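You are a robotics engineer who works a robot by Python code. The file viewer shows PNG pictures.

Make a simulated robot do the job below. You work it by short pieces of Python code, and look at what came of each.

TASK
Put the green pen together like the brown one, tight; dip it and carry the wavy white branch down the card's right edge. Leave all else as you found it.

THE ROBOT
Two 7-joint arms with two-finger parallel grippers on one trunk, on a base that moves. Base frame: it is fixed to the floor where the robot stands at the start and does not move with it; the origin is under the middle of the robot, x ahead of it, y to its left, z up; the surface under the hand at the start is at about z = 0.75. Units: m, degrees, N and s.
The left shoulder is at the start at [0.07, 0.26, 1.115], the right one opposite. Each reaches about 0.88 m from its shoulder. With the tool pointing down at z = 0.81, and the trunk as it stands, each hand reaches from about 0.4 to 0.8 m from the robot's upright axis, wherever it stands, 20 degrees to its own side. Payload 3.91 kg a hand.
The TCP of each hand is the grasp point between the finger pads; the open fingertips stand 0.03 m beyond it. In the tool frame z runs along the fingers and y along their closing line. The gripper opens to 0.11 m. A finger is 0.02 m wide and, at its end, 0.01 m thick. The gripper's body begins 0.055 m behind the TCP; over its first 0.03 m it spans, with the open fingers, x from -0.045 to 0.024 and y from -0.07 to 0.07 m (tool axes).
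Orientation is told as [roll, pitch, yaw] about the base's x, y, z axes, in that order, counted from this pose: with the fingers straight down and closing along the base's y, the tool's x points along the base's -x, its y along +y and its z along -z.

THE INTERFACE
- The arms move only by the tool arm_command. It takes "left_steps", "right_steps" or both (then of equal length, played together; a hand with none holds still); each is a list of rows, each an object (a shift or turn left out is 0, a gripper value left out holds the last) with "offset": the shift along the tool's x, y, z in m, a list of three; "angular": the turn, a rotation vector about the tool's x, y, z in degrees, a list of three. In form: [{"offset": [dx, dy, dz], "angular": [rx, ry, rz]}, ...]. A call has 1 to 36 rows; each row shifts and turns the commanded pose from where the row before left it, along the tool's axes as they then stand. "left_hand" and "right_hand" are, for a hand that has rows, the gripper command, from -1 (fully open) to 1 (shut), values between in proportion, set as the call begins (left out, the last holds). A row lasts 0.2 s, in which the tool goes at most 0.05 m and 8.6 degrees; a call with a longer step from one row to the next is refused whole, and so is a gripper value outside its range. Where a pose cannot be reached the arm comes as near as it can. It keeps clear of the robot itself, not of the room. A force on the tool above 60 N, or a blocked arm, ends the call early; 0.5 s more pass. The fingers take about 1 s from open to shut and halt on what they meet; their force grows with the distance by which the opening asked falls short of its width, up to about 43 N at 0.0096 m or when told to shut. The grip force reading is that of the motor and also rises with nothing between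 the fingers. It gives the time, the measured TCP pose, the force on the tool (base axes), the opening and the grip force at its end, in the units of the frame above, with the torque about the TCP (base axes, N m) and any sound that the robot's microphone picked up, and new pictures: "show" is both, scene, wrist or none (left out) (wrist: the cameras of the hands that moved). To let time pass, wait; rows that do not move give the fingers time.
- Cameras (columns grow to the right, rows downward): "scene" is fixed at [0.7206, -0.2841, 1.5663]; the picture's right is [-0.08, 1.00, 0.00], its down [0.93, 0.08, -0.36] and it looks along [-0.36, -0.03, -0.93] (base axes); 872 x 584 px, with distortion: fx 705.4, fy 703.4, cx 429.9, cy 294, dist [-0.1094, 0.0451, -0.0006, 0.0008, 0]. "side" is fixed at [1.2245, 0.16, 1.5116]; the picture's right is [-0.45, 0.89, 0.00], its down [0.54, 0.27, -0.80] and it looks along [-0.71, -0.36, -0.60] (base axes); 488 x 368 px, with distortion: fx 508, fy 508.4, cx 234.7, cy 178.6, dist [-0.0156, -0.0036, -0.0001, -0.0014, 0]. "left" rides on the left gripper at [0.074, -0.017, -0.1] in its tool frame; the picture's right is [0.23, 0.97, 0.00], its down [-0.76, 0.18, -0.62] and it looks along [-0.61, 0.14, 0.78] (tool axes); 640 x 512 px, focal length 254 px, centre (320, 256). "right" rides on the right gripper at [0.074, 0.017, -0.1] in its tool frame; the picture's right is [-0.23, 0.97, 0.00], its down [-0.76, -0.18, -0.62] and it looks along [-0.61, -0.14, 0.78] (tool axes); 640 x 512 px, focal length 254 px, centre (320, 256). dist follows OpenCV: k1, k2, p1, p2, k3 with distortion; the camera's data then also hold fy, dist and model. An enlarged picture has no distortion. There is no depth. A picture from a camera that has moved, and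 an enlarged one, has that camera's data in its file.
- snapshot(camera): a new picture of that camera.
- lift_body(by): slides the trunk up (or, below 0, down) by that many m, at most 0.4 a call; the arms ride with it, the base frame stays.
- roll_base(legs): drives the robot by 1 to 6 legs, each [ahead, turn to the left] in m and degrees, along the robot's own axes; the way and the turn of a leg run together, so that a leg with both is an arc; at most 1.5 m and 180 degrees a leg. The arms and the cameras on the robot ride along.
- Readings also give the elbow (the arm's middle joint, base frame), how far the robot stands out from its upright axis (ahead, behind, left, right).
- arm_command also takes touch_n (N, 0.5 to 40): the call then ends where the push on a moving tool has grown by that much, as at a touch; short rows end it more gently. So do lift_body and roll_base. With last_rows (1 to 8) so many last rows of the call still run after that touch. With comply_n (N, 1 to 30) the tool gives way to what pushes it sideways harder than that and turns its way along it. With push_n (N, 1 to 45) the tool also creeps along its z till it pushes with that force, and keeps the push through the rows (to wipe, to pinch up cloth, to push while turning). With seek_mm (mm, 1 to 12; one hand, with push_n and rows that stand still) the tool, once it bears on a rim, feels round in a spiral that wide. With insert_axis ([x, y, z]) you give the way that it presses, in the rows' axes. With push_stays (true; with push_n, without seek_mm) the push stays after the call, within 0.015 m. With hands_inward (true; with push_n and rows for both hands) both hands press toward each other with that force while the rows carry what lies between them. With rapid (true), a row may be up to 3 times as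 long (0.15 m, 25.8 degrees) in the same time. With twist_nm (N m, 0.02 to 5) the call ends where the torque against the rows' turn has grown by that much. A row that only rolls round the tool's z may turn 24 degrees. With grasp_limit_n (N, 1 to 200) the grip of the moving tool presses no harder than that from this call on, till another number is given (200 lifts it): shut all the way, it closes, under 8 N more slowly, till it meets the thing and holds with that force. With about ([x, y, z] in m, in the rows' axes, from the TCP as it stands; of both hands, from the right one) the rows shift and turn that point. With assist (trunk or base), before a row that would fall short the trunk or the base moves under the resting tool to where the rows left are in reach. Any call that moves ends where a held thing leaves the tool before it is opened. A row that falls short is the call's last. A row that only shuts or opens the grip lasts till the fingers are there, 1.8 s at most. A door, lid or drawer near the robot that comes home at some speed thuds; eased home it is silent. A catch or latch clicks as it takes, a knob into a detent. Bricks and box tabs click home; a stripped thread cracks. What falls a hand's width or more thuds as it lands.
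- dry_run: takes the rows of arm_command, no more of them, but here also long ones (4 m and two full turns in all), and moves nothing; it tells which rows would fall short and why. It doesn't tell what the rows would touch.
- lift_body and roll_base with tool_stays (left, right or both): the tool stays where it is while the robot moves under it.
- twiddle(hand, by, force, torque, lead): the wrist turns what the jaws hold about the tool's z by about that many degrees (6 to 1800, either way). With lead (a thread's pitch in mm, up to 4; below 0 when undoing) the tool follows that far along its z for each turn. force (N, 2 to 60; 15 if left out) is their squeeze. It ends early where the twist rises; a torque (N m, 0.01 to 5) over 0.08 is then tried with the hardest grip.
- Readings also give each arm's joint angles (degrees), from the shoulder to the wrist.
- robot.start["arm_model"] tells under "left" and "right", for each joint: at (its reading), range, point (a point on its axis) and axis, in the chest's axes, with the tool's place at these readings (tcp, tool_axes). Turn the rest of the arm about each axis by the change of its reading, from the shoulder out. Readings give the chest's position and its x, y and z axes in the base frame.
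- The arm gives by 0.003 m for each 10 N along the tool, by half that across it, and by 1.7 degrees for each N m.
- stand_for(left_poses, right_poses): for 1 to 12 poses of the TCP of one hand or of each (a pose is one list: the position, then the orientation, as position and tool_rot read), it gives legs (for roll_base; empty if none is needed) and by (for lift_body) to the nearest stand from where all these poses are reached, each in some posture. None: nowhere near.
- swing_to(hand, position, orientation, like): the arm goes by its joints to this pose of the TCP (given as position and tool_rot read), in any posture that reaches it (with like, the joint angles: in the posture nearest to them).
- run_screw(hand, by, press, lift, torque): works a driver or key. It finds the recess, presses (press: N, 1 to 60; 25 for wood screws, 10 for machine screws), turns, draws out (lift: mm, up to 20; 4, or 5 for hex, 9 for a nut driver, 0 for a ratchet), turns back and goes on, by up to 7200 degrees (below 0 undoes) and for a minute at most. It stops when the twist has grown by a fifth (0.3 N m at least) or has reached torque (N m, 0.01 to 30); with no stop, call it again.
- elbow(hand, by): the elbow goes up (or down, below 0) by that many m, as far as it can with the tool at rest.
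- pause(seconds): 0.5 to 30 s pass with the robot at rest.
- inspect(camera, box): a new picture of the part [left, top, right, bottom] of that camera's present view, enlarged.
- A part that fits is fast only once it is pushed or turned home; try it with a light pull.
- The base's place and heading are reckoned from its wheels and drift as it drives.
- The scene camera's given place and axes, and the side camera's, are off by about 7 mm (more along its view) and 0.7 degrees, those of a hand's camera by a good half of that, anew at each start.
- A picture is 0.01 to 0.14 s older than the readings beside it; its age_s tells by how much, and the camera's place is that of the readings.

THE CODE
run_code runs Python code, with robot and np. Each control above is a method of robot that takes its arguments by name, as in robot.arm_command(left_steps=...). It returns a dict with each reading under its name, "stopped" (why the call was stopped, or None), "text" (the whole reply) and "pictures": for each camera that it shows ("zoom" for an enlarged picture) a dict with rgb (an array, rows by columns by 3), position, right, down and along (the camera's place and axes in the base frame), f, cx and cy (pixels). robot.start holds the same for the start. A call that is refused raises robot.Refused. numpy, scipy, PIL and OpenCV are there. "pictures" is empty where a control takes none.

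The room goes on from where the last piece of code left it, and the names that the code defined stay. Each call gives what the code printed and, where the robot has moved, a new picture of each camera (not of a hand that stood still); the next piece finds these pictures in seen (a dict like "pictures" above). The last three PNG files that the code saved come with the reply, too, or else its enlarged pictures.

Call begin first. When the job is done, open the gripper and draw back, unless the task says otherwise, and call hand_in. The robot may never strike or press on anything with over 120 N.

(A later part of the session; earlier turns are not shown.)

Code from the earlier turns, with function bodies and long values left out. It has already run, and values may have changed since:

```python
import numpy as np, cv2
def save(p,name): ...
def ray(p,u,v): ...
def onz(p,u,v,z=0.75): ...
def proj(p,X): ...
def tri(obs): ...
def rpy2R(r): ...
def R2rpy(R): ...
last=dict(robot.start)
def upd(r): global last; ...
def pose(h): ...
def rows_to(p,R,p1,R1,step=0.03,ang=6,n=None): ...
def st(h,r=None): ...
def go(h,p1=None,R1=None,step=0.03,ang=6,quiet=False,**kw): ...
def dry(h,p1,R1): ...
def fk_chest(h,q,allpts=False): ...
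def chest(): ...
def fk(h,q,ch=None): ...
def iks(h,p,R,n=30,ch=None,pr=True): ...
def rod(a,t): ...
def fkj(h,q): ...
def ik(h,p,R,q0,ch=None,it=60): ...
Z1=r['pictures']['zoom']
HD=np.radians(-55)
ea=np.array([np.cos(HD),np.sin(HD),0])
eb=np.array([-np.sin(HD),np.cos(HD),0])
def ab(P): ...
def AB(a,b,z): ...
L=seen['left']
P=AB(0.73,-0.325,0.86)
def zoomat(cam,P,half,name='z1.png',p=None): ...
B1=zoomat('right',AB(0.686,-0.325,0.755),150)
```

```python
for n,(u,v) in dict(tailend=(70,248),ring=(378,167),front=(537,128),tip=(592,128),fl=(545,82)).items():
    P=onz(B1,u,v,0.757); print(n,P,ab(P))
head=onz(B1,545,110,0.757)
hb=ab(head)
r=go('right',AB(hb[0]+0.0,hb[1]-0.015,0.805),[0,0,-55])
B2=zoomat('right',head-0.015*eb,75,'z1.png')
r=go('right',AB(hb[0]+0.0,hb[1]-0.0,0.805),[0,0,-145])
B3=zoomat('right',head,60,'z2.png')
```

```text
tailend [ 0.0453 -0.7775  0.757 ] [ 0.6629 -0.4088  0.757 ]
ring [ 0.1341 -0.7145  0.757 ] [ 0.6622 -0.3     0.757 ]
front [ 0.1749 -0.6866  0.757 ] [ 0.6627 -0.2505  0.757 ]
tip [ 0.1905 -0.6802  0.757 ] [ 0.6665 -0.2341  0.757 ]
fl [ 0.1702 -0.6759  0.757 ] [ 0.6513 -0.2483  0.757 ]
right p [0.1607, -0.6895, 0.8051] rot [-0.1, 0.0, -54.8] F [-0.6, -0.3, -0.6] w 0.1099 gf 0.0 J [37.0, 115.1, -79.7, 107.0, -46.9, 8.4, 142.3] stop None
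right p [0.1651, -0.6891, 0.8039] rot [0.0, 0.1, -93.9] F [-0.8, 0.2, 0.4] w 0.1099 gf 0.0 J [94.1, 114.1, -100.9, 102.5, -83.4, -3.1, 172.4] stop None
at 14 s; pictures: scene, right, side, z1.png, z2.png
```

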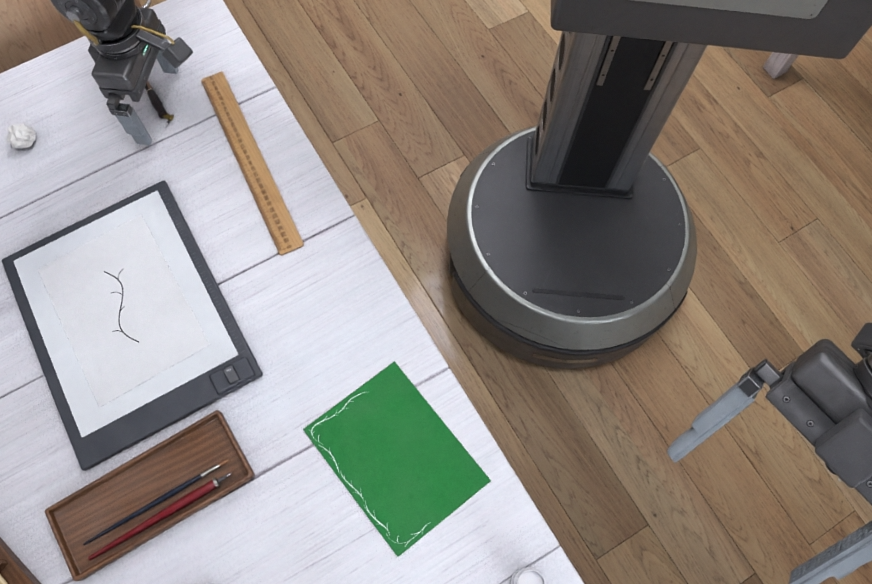

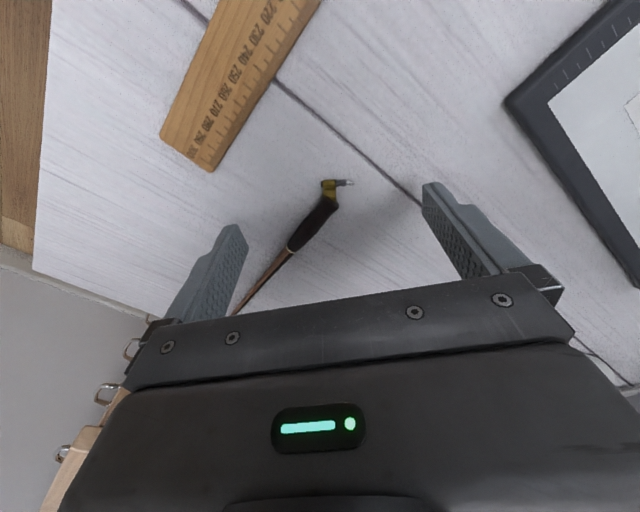

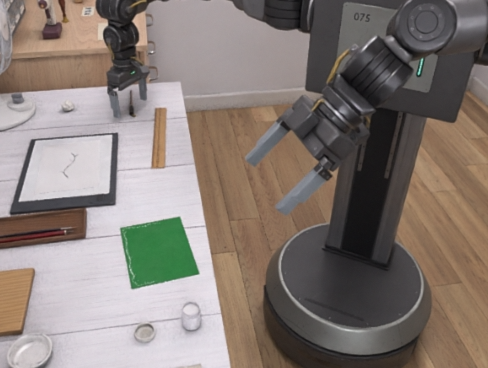

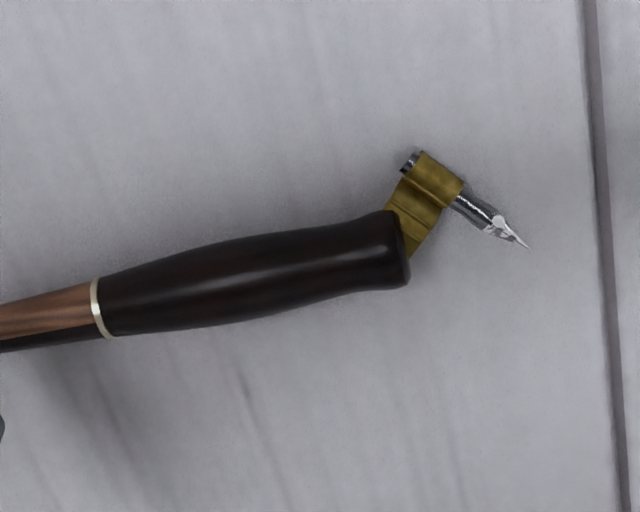

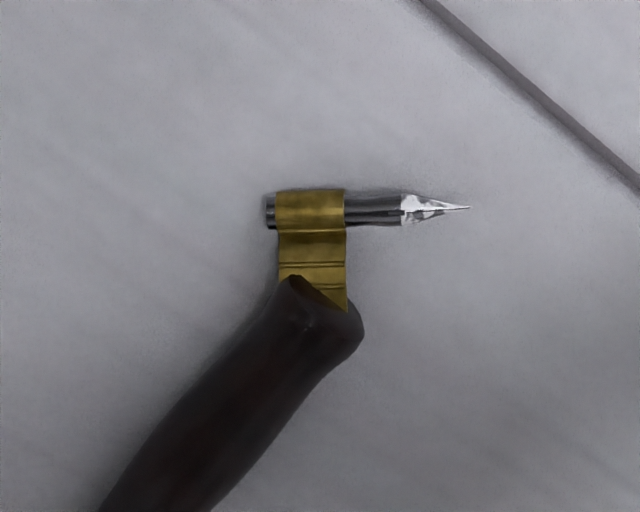

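```python
p,R=pose('right')
r=go('right',p+[0,0,0.08],[0,0,-60])
r=go('right',[0.25,-0.55,1.02],[0,0,-20])
r=go('left',[0.50,0.05,1.0],[0,0,-60])
r=robot.snapshot(camera='left'); save(r['pictures']['left'],'z1.png')
```

```text
right p [0.1647, -0.6903, 0.8845] rot [0.2, 0.0, -60.3] F [0.0, -0.8, 0.9] w 0.1099 gf 0.0 J [68.0, 116.3, -75.0, 106.4, -82.4, 7.9, 142.2] stop None
right p [0.2508, -0.5486, 1.0199] rot [-0.3, 0.0, -19.8] F [0.0, 0.3, -0.5] w 0.1099 gf 0.2 J [21.9, 129.2, -23.2, 129.6, -68.2, 29.2, 139.5] stop None
left p [0.4995, 0.051, 1.0] rot [0.3, 0.2, -60.1] F [0.8, 0.8, 0.0] w 0.1097 gf 0.1 J [127.5, 3.9, -118.3, 98.3, -59.8, 33.4, 123.9] stop None
at 20 s; pictures: scene, right, left, side, z1.png
```

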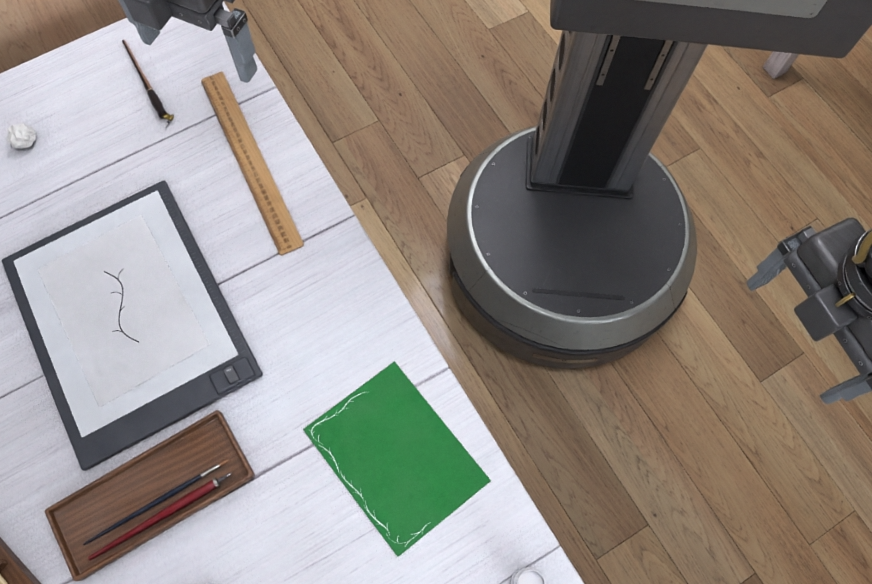

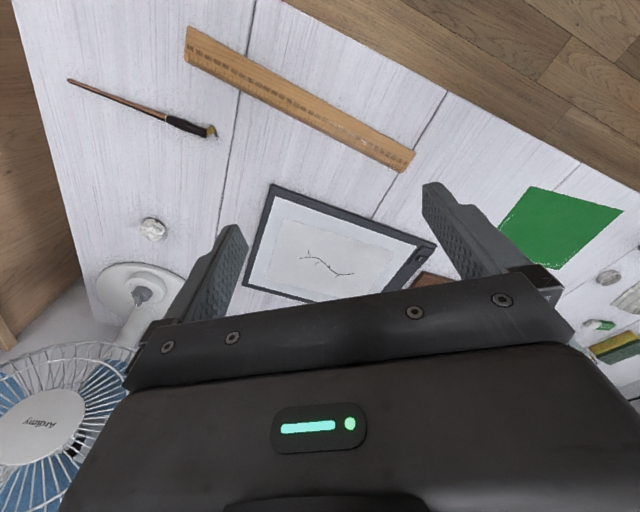

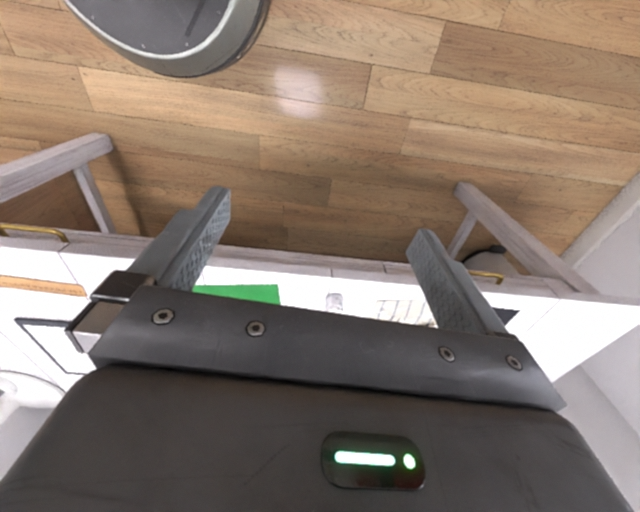

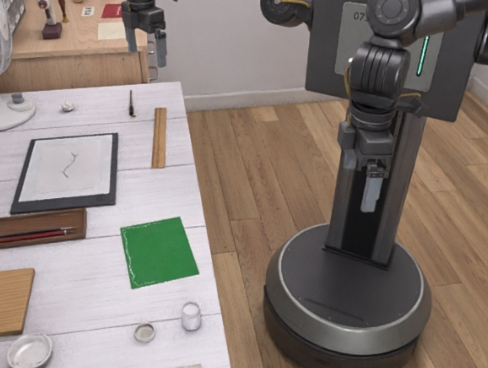

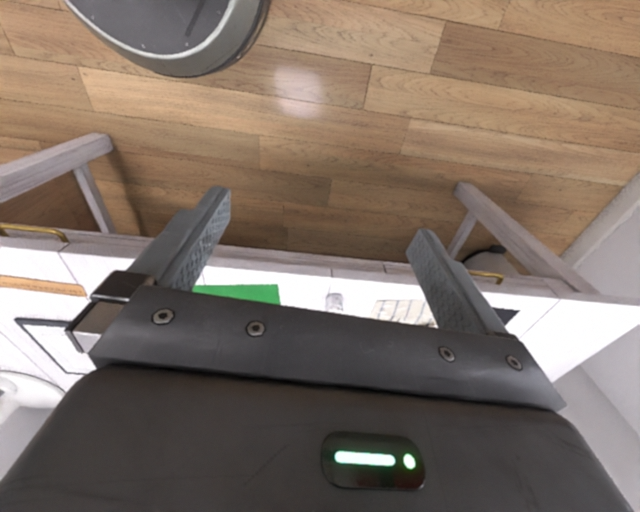

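```python
r=go('right',[0.40,-0.40,1.02],[0,0,20])
r=go('left',[0.45,0.2,1.02],[0,0,-40])
r=upd(robot.roll_base(legs=[[0,-12],[0.30,0],[0,-43]])); print(r['text'])
```

```text
right p [0.3997, -0.4003, 1.0194] rot [0.1, -0.2, 20.0] F [0.0, -0.9, -0.1] w 0.1099 gf 0.0 J [-20.3, 136.2, 21.7, 125.7, -57.5, 30.1, 132.0] stop None
left p [0.4501, 0.2, 1.0204] rot [-0.4, -0.2, -39.8] F [-0.6, -0.6, -0.2] w 0.1097 gf 0.0 J [135.1, 26.8, -121.1, 119.7, -62.5, 30.3, 139.5] stop None
clock: 28.7
left_position: [0.7169, -0.3131, 1.0192]
left_tool_rot: [-0.3, 0.1, -94.6]
left_ft_force: [0.0, 0.5, -1.4]
left_ft_torque: [-0.01, 0.01, 0.01]
left_width: 0.1097
left_finger_force: 0.1
left_joint angles: [134.9, 26.7, -121.1, 119.5, -62.7, 30.5, 139.3]
left_elbow: [0.8136, -0.094, 1.3526]
right_position: [0.1979, -0.6193, 1.0203]
right_tool_rot: [0.0, -0.2, -35.2]
right_ft_force: [0.8, -0.4, -0.8]
right_ft_torque: [-0.01, -0.02, 0.01]
right_width: 0.1099
right_finger_force: 0.1
right_joint angles: [-20.3, 136.2, 21.7, 125.9, -57.4, 29.9, 132.7]
right_elbow: [-0.0107, -0.5151, 1.3681]
trunk travel left (down, up): [-0.626, 0.314]
robot x, y, heading: [0.2921, -0.0636, -54.6]
stands out: [0.505, 0.284, 0.483, 0.595]
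chest position: [0.2946, -0.0621, 1.115]
chest axes: [[0.5774, -0.8165, -0.0003], [0.8165, 0.5774, -0.0005], [0.0006, 0.0, 1.0]]
at 29 s; pictures: scene, right, left, side
```

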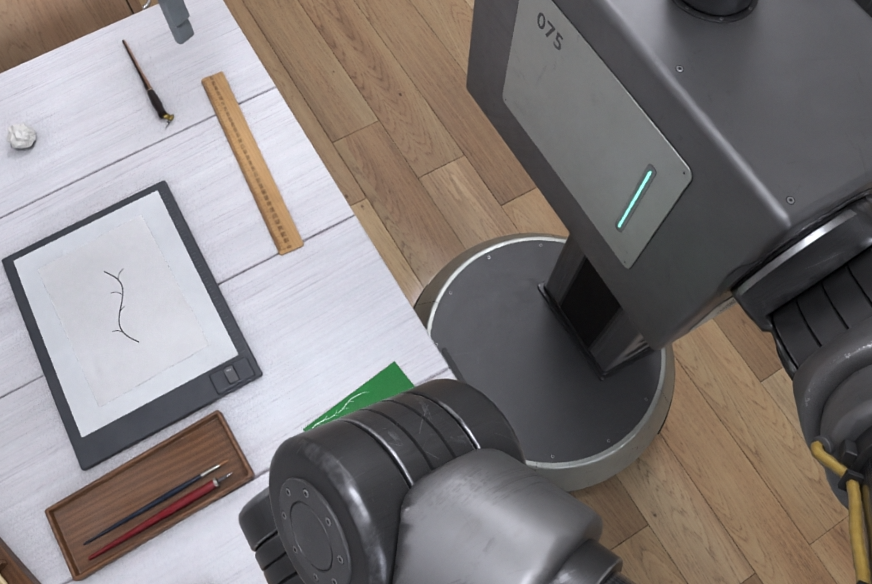

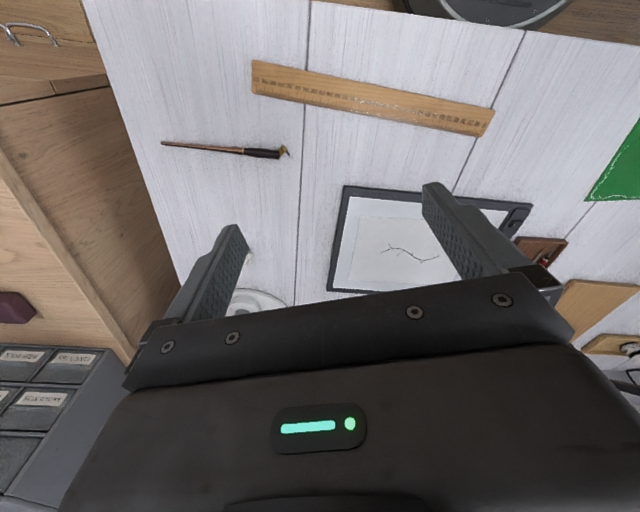

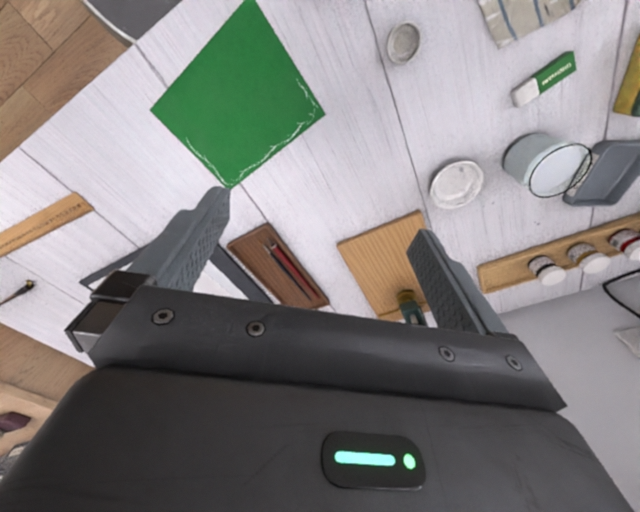

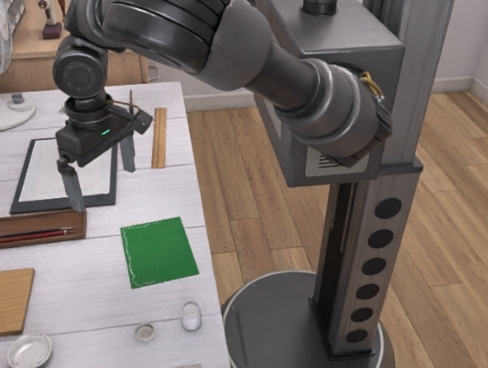

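```python
r=upd(robot.roll_base(legs=[[0.15,0]])); print(r['stopped'],r['robot x, y, heading'],ab(np.array(r['chest position'])))
def Y(yaw=0,pitch=0,roll=0): return rpy2R([roll,pitch,yaw-55])
for h,P,R in [('right',AB(1.05,0.18,0.92),Y(0)),('right',AB(1.05,0.18,0.92),Y(30,-20)),('left',AB(1.05,0.18,0.92),Y(-30)),('left',AB(1.05,0.18,0.92),Y(0))]:
    print(h,ab(P),R2rpy(R)); iks(h,P,R,n=12)
```

```text
None [0.3796, -0.1856, -55.0] [0.3699 0.2043 1.1152]
right [1.05 0.18 0.92] [  0.   0. -55.]
right [1.05 0.18 0.92] [  0. -20. -25.]
   [ 100.    3. -100.   61.  -69.    4.  120.] elbow [ 0.43 -0.69  1.18] margin 15
   [  54.  -17.  -13.   73.   10. -110.  -17.] elbow [ 0.48 -0.58  0.93] margin 5
   [  55.  -16.  -17.   72.   21. -110.  -25.] elbow [ 0.48 -0.58  0.93] margin 5
   [  56.  -15.  -22.   71.   34. -111.  -33.] elbow [ 0.48 -0.59  0.94] margin 4
   [  54.  -20.   -2.   73.  -17. -110.    1.] elbow [ 0.49 -0.57  0.93] margin 3
left [1.05 0.18 0.92] [  0.   0. -85.]
   [ 83. -21.   3.  14. -40. -99.  31.] elbow [ 0.73 -0.46  1.1 ] margin 2
left [1.05 0.18 0.92] [  0.   0. -55.]
   [ 83. -21.   3.  14. -40. -99.  61.] elbow [ 0.73 -0.46  1.1 ] margin 2
at 30 s; pictures: scene, right, left, side
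```

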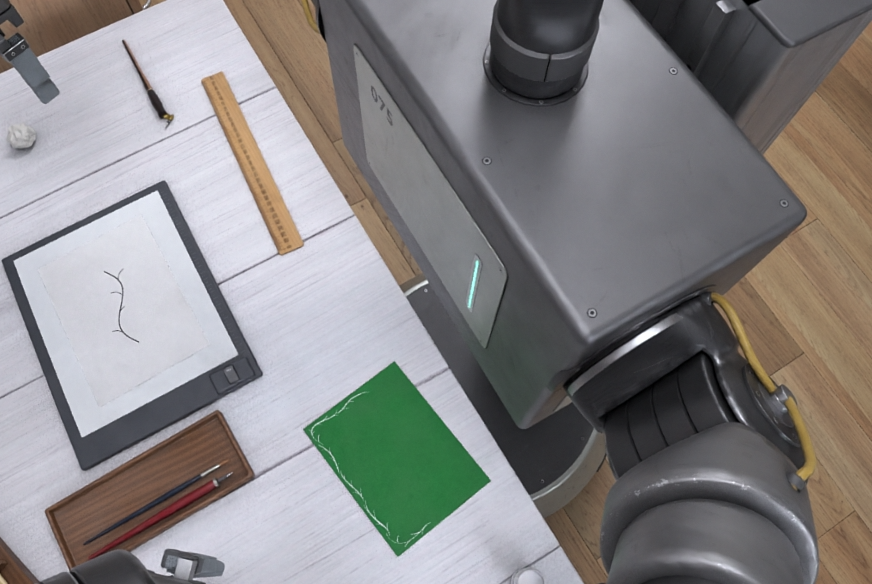

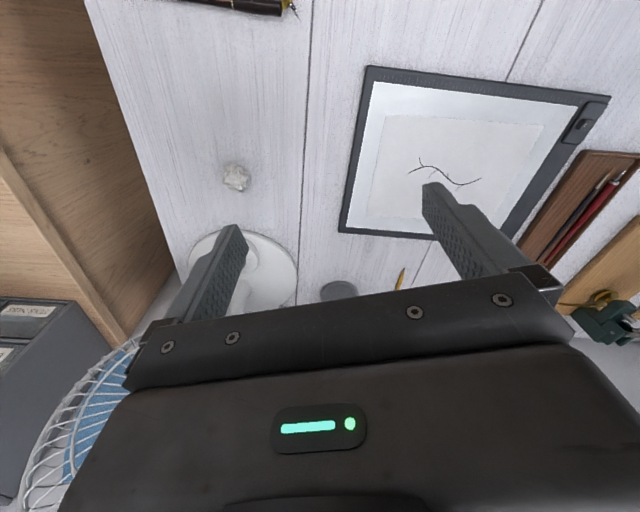

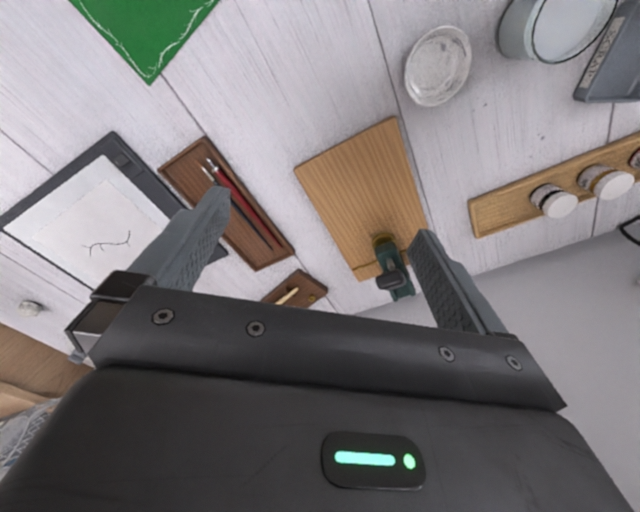

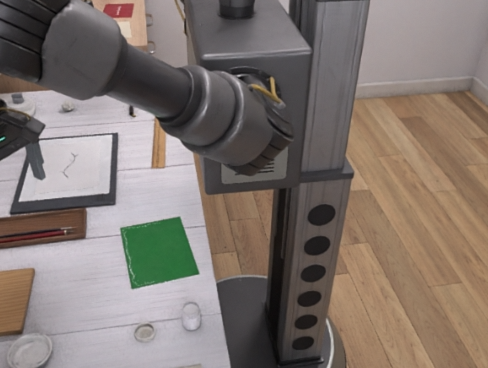

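```python
def pathcheck(h,q1,n=8):
    q0=np.array(last[h+'_joint angles'])
    for s in np.linspace(0,1,n+1):
        P,R,pts=fk(h,q0+(np.array(q1)-q0)*s)
        print(round(s,2),'tcp',ab(P).round(2),'elbow',ab(pts[3]).round(2),'wrist',ab(pts[5]).round(2))
o=iks('right',AB(0.88,0.0,1.0),Y(40,-10),n=16)
pathcheck('right',o[0][0])
dry('right',AB(0.88,0.0,1.0),Y(40,-10));
```

```text
[ 123.   33. -111.  113.  -69.   18.  131.] elbow [ 0.22 -0.73  1.29] margin 15
0.0 tcp [ 0.77 -0.19  1.02] elbow [ 0.57 -0.31  1.37] wrist [ 0.77 -0.19  1.21]
0.12 tcp [ 0.75 -0.26  1.02] elbow [ 0.48 -0.37  1.32] wrist [ 0.72 -0.29  1.21]
0.25 tcp [ 0.74 -0.28  0.99] elbow [ 0.44 -0.41  1.25] wrist [ 0.69 -0.34  1.16]
0.38 tcp [ 0.75 -0.25  0.95] elbow [ 0.44 -0.43  1.16] wrist [ 0.7  -0.34  1.1 ]
0.5 tcp [ 0.78 -0.19  0.92] elbow [ 0.5  -0.43  1.1 ] wrist [ 0.75 -0.3   1.06]
0.62 tcp [ 0.82 -0.11  0.92] elbow [ 0.58 -0.41  1.08] wrist [ 0.8  -0.24  1.06]
0.75 tcp [ 0.84 -0.04  0.94] elbow [ 0.66 -0.36  1.11] wrist [ 0.84 -0.15  1.09]
0.88 tcp [0.86 0.   0.96] elbow [ 0.72 -0.31  1.19] wrist [ 0.86 -0.08  1.13]
1.0 tcp [ 0.88 -0.    1.  ] elbow [ 0.73 -0.24  1.29] wrist [ 0.85 -0.02  1.19]
every row is in reach
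at 30 s; pictures: scene, side
```

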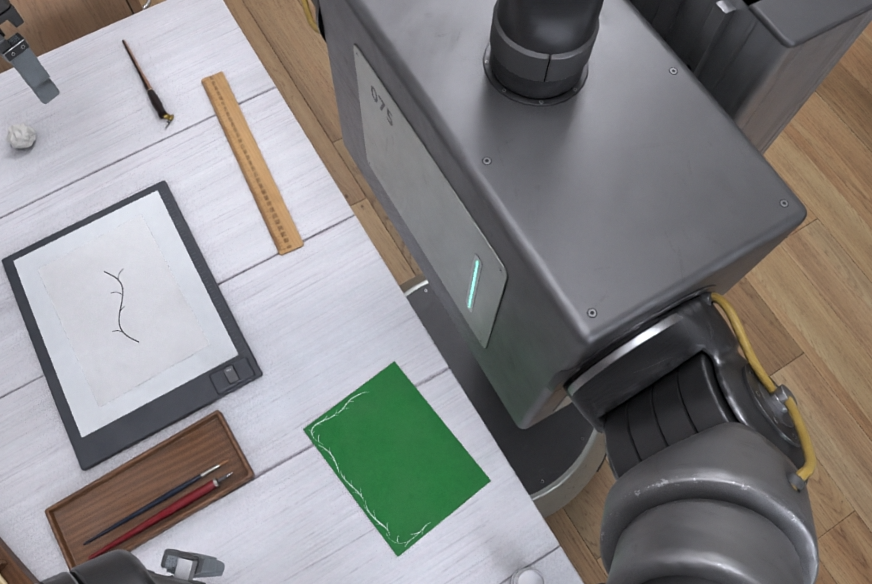

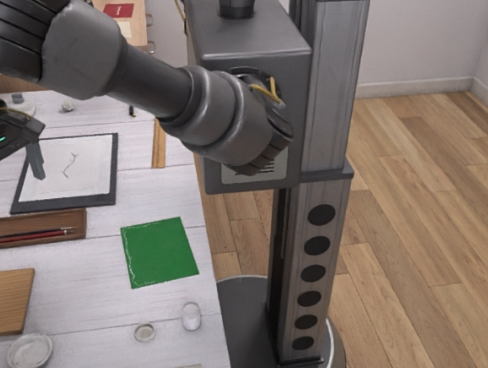

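```python
print('fan base',ab(onz(seen['right'],245,270,0.76)))
r=go('right',AB(0.80,-0.05,1.02),Y(40,-10))
pathcheck('right',o[0][0],4)
P=AB(0.88,0.0,1.0)
r=upd(robot.swing_to(hand='right',position=list(P),orientation=list(R2rpy(Y(40,-10))),like=list(o[0][0]))); st('right')
```

```text
fan base [ 1.0301 -0.3077  0.76  ]
right p [0.4178, -0.6841, 1.0211] rot [-0.2, -10.2, -14.7] F [-0.3, 0.4, 0.3] w 0.1099 gf 0.0 J [-36.7, 140.8, 50.8, 131.0, -55.6, 21.2, 137.8] stop None
0.0 tcp [ 0.8  -0.05  1.02] elbow [ 0.64 -0.28  1.35] wrist [ 0.77 -0.07  1.21]
0.25 tcp [ 0.78 -0.24  1.04] elbow [ 0.46 -0.4   1.28] wrist [ 0.71 -0.28  1.21]
0.5 tcp [ 0.8  -0.2   0.96] elbow [ 0.48 -0.43  1.11] wrist [ 0.73 -0.31  1.1 ]
0.75 tcp [ 0.85 -0.04  0.95] elbow [ 0.65 -0.37  1.1 ] wrist [ 0.83 -0.16  1.1 ]
1.0 tcp [ 0.88 -0.    1.  ] elbow [ 0.72 -0.24  1.29] wrist [ 0.85 -0.02  1.19]
Traceback (most recent call last):
  File "code19", line 6, in <module>
    r=upd(robot.swing_to(hand='right',position=list(P),orientation=list(R2rpy(Y(40,-10))),like=list(o[0][0]))); st('right')
          ~~~~~~~~~~~~~~^^^^^^^^^^^^^^^^^^^^^^^^^^^^^^^^^^^^^^^^^^^^^^^^^^^^^^^^^^^^^^^^^^^^^^^^^^^^^^^^^^^^^
Refused: it found no way there; nothing moved
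at 32 s; pictures: scene, right, side
```

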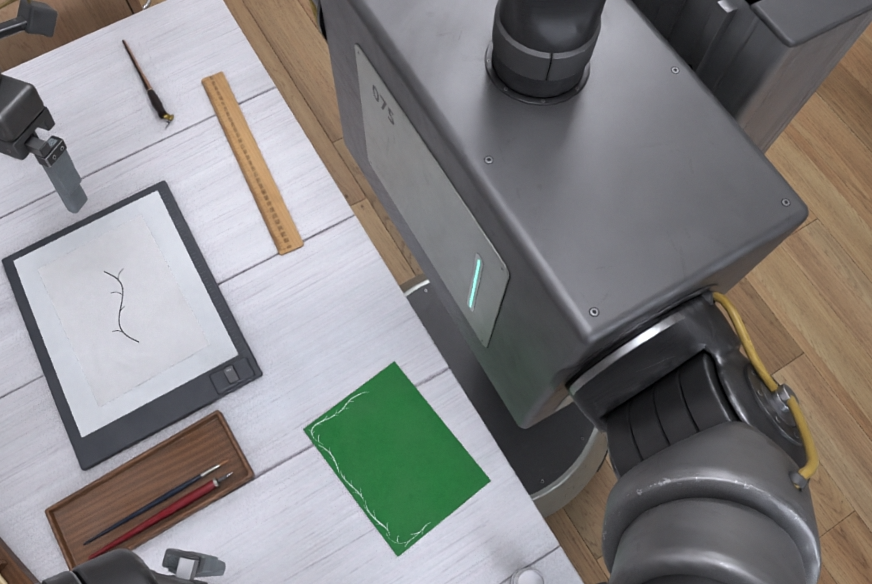

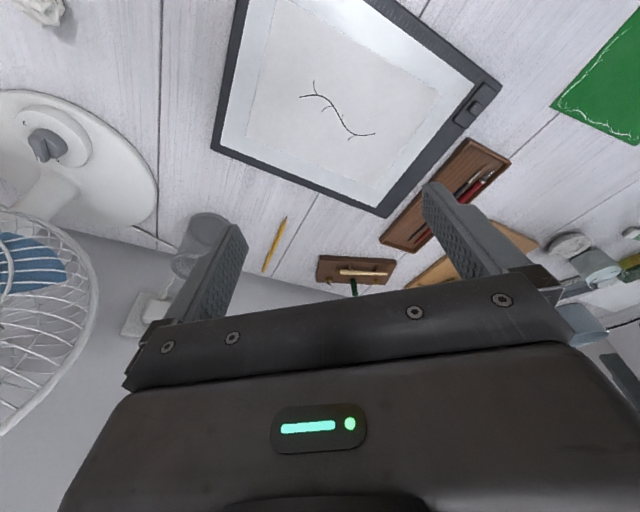

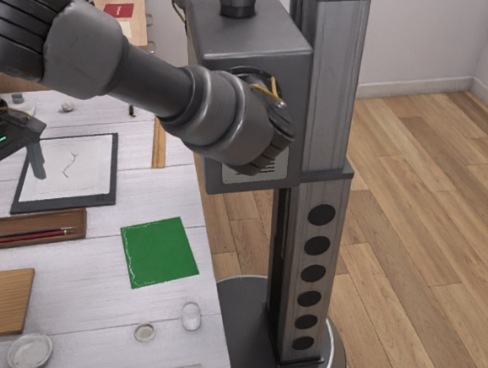

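```python
r=upd(robot.roll_base(legs=[[-0.10,0]])); print(r['stopped'],r['robot x, y, heading'])
def swingq(h,q):
    P,R,_=fk(h,q)
    r=upd(robot.swing_to(hand=h,position=[float(x) for x in P],orientation=[float(x) for x in R2rpy(R)],like=[float(x) for x in q])); st(h); return r
q0=np.array(last['right_joint angles']); q1=o[0][0]
for s in (0.3,0.65,1.0):
    swingq('right',q0+(q1-q0)*s)
```

```text
None [0.3194, -0.1055, -54.7]
right p [0.1801, -0.7003, 1.0277] rot [17.6, -23.2, -58.2] F [0.2, -0.4, -0.4] w 0.1099 gf 0.1 J [11.9, 107.6, 2.3, 125.5, -60.7, 20.4, 135.0] stop None
right p [0.3398, -0.6596, 0.9504] rot [41.5, -18.7, -51.3] F [-0.2, 0.3, 0.8] w 0.1099 gf 0.0 J [65.1, 70.1, -50.7, 118.9, -66.3, 19.4, 132.7] stop None
right p [0.4462, -0.6389, 1.0034] rot [0.2, -10.1, -14.9] F [0.2, -0.4, -0.1] w 0.1099 gf 0.0 J [122.8, 33.5, -109.8, 112.8, -70.1, 18.4, 130.3] stop None
at 41 s; pictures: scene, right, left, side
```

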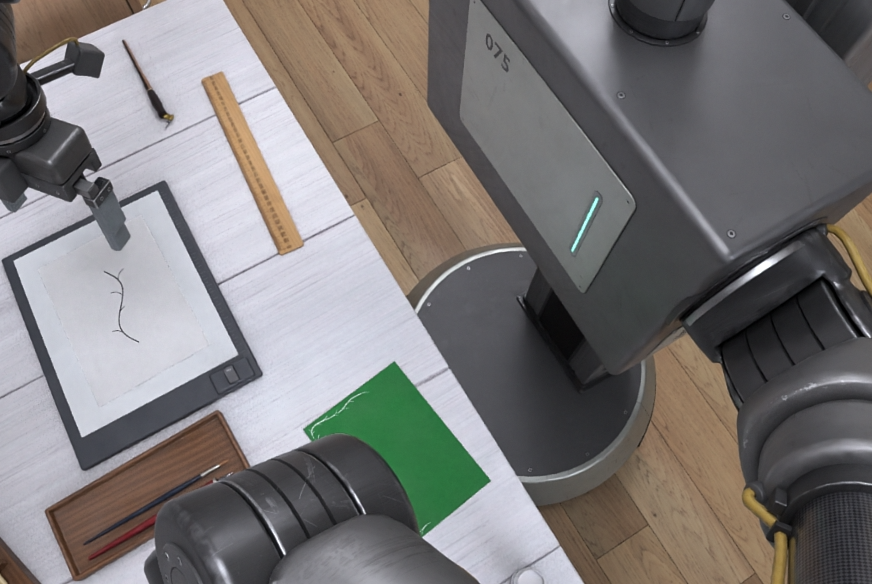

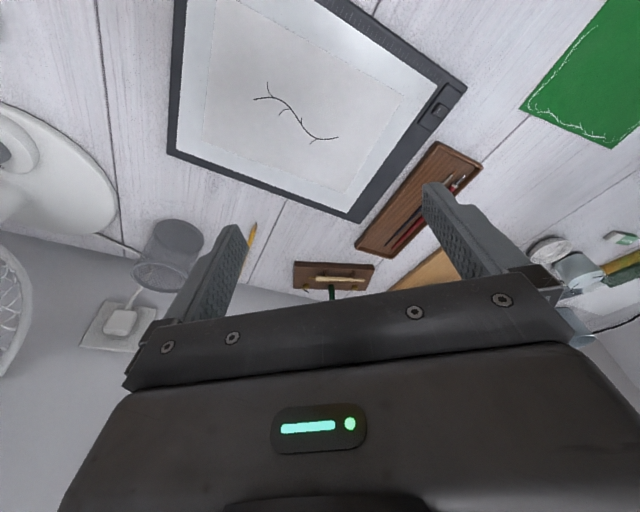

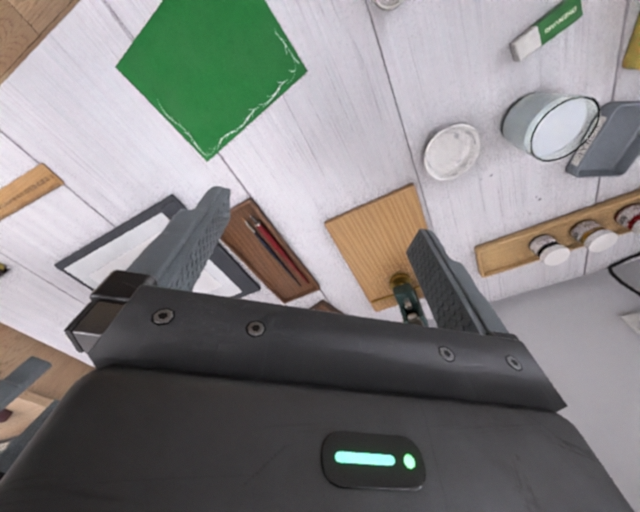

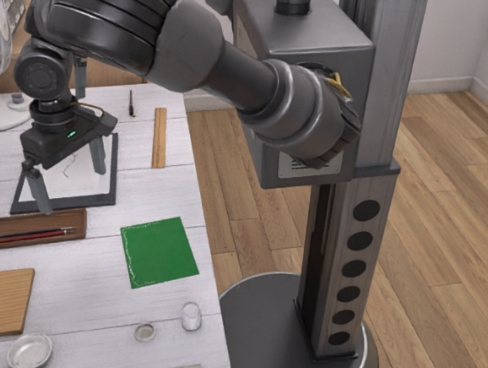

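```python
X,e=tri([(seen['scene'],582,388),(seen['side'],318,358)]); print(ab(X),e, ab(np.array(last['chest position'])))
X,e=tri([(seen['scene'],610,373),(seen['side'],262,188)]); print(ab(X),e)
X,e=tri([(seen['scene'],728,262),(seen['side'],254,57)]); print(ab(X),e)
```

```text
[0.2238 0.2992 0.2418] [8.52, 8.52] [0.2696 0.2031 1.1174]
[0.4147 0.3675 0.9297] [1.72, 1.72]
[0.4273 0.3757 1.1991] [10.14, 10.14]
at 41 s; pictures: none, as the robot has not moved
```

```python
p,R=pose('left')
r=go('left',p-0.06*ea+0.04*eb,None)
r=upd(robot.roll_base(legs=[[0.18,0]])); print(r['stopped'],r['robot x, y, heading'],ab(np.array(r['chest position'])))
r=go('right',AB(1.05,0.16,0.93),Y(20,-15))
Pst=AB(1.10,0.18,0.78)
Z=zoomat('right',Pst,150)
```

```text
left p [0.7422, -0.2839, 1.0189] rot [-0.3, -0.1, -94.9] F [-0.3, 0.4, 0.5] w 0.1097 gf 0.1 J [138.8, 35.6, -119.5, 133.9, -63.7, 28.8, 144.9] stop None
None [0.4249, -0.2487, -55.1] [0.45   0.2047 1.1174]
right p [0.7321, -0.7672, 0.931] rot [0.1, -15.1, -35.4] F [0.8, -0.7, 0.3] w 0.1099 gf 0.1 J [109.6, 7.2, -109.3, 86.1, -66.8, 7.4, 151.0] stop None
at 46 s; pictures: scene, right, left, side, z1.png
```

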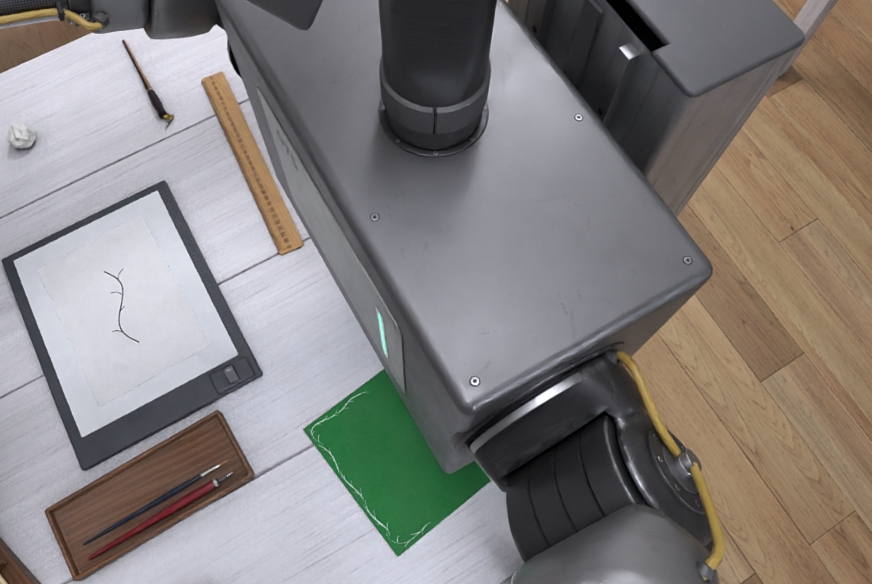

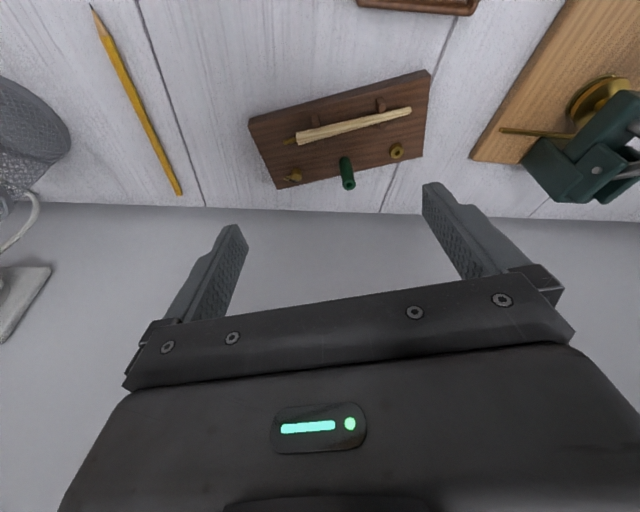

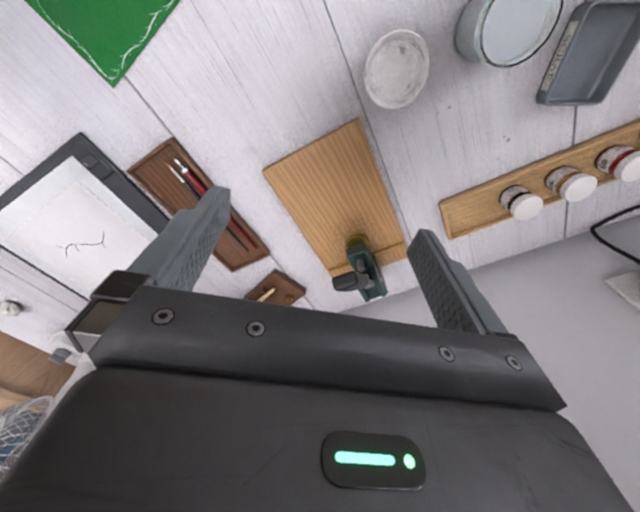

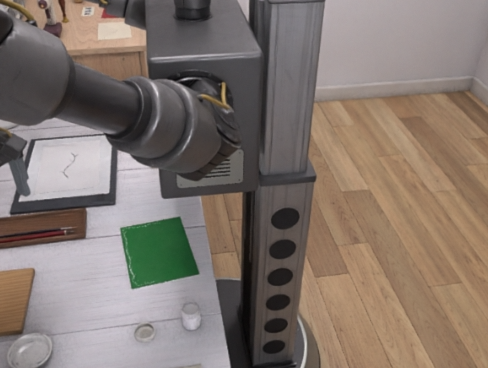

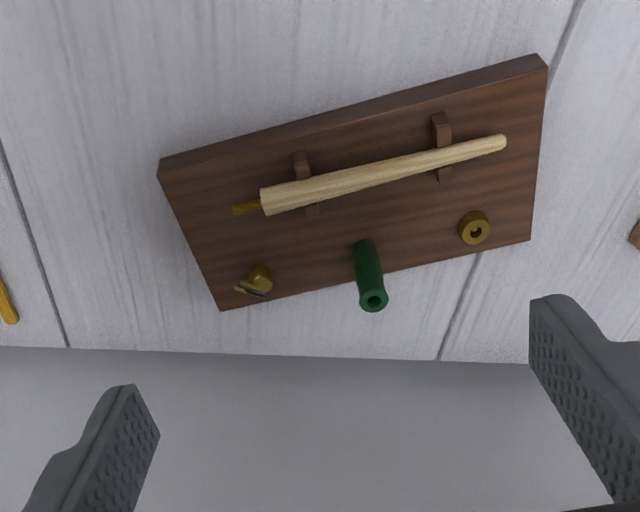

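```python
V0=Z
r=go('right',AB(1.10,0.17,0.87),Y(20,0))
p=robot.snapshot(camera='right')['pictures']['right']; V1=p
for n,(u,v,z) in dict(fl=(260,280,0.77),grip=(365,250,0.765),gtop=(374,300,0.815),ring=(474,232,0.775),stud=(235,210,0.78),tend=(505,141,.78)).items(): print(n,ab(onz(V0,u,v,z)))
Za=zoomat('right',onz(V0,258,285,0.775),55,'z1.png',p)
Zb=zoomat('right',onz(V0,370,280,0.795),55,'z2.png',p)
Zc=zoomat('right',onz(V0,474,232,0.775),55,'z3.png',p)
```

```text
right p [0.7709, -0.8043, 0.8708] rot [-0.1, 0.1, -34.8] F [-0.1, -0.5, 0.6] w 0.1099 gf 0.0 J [101.4, -13.2, -129.4, 40.4, -69.1, 38.7, 127.0] stop None
fl [1.1231 0.1522 0.77  ]
grip [1.1047 0.2046 0.765 ]
gtop [1.0974 0.201  0.815 ]
ring [1.0846 0.2528 0.775 ]
stud [1.0806 0.1392 0.78  ]
tend [1.0413 0.2486 0.78  ]
at 47 s; pictures: scene, right, side, z1.png, z2.png, z3.png
```

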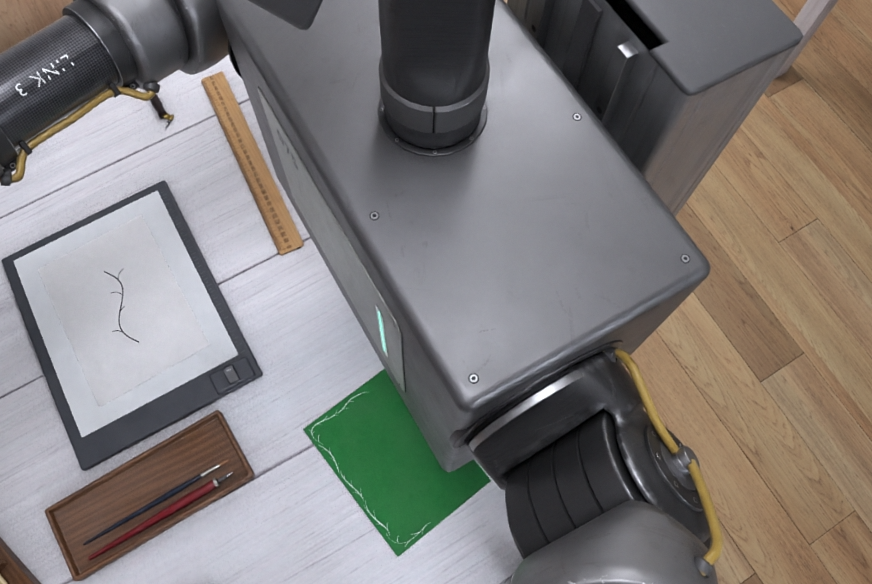

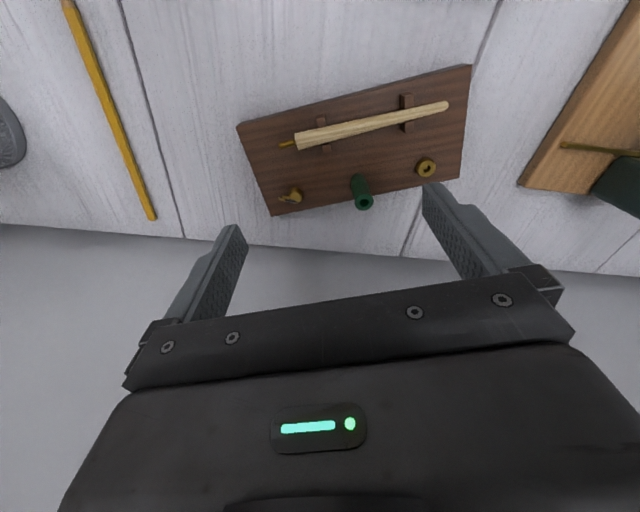

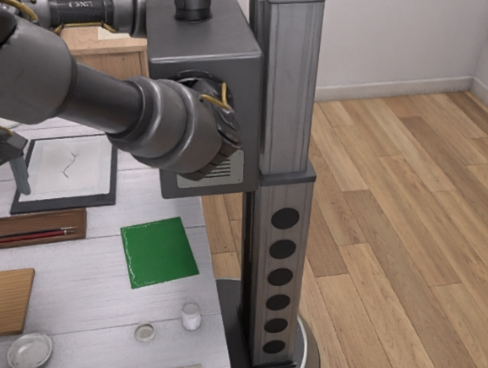

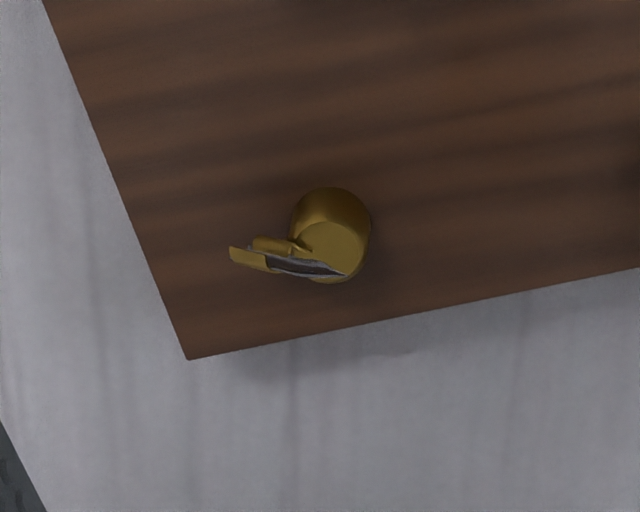

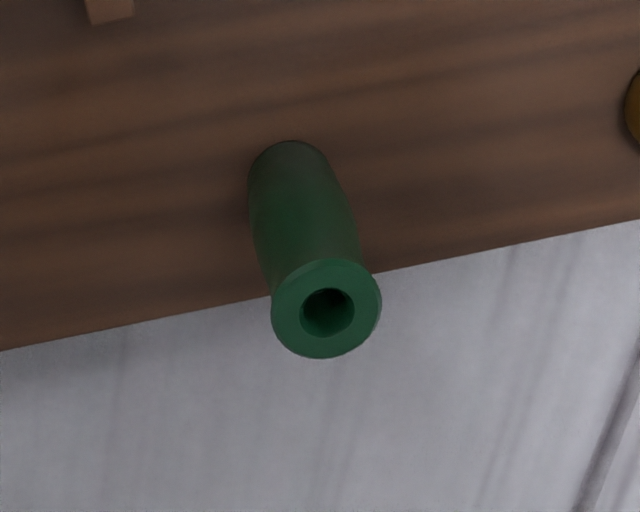

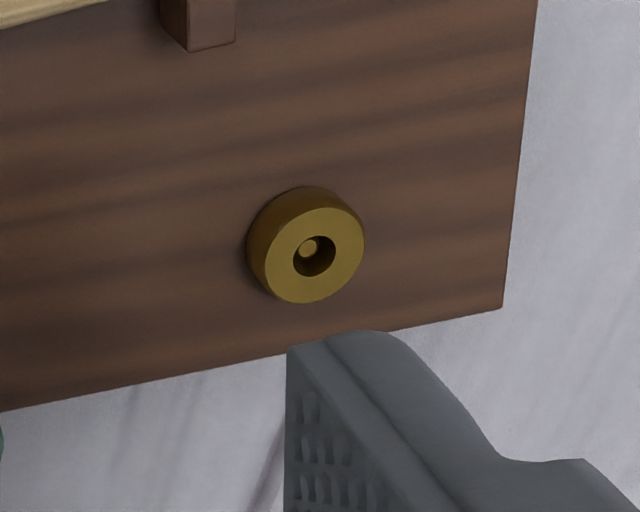

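```python
for n,obs in dict(gtop=[(V0,374,300),(Zb,327,311)],ring=[(V0,475,232),(Zc,315,256)],corner=[(V0,219,311),(Za,188,360)],corner2=[(V0,531,240),(Zc,502,308)]).items():
    X,e=tri(obs); print(n,ab(X),e)
r=go('right',AB(1.03,0.17,0.88),Y(20,-20))
r=go('right',AB(1.04,0.165,0.83),Y(20,-40))
p=robot.snapshot(camera='right')['pictures']['right']; V2=p
print(ab(p['position']))
Zd=zoomat('right',AB(1.123,0.152,0.78),55,'z1.png',p)
Ze=zoomat('right',AB(1.10,0.20,0.79),75,'z2.png',p)
Zf=zoomat('right',AB(1.08,0.15,0.78),55,'z3.png',p)
```

```text
gtop [1.1031 0.2026 0.8074] [0.64, 0.64]
ring [1.0853 0.2532 0.7735] [0.69, 0.69]
corner [1.1475 0.1309 0.7662] [0.17, 0.17]
corner2 [1.0922 0.2878 0.7641] [1.3, 1.3]
right p [0.7309, -0.7439, 0.8793] rot [-0.1, -20.6, -34.9] F [0.5, -0.5, -0.1] w 0.1099 gf 0.1 J [103.2, 8.2, -109.3, 94.4, -63.6, -7.2, 156.4] stop None
right p [0.7312, -0.7586, 0.8304] rot [0.0, -39.4, -35.0] F [0.0, 0.1, 0.0] w 0.1099 gf 0.0 J [95.8, 13.3, -113.1, 103.8, -51.6, -36.3, 154.4] stop None
[0.9206 0.1385 0.8612]
at 50 s; pictures: scene, right, side, z1.png, z2.png, z3.png
```

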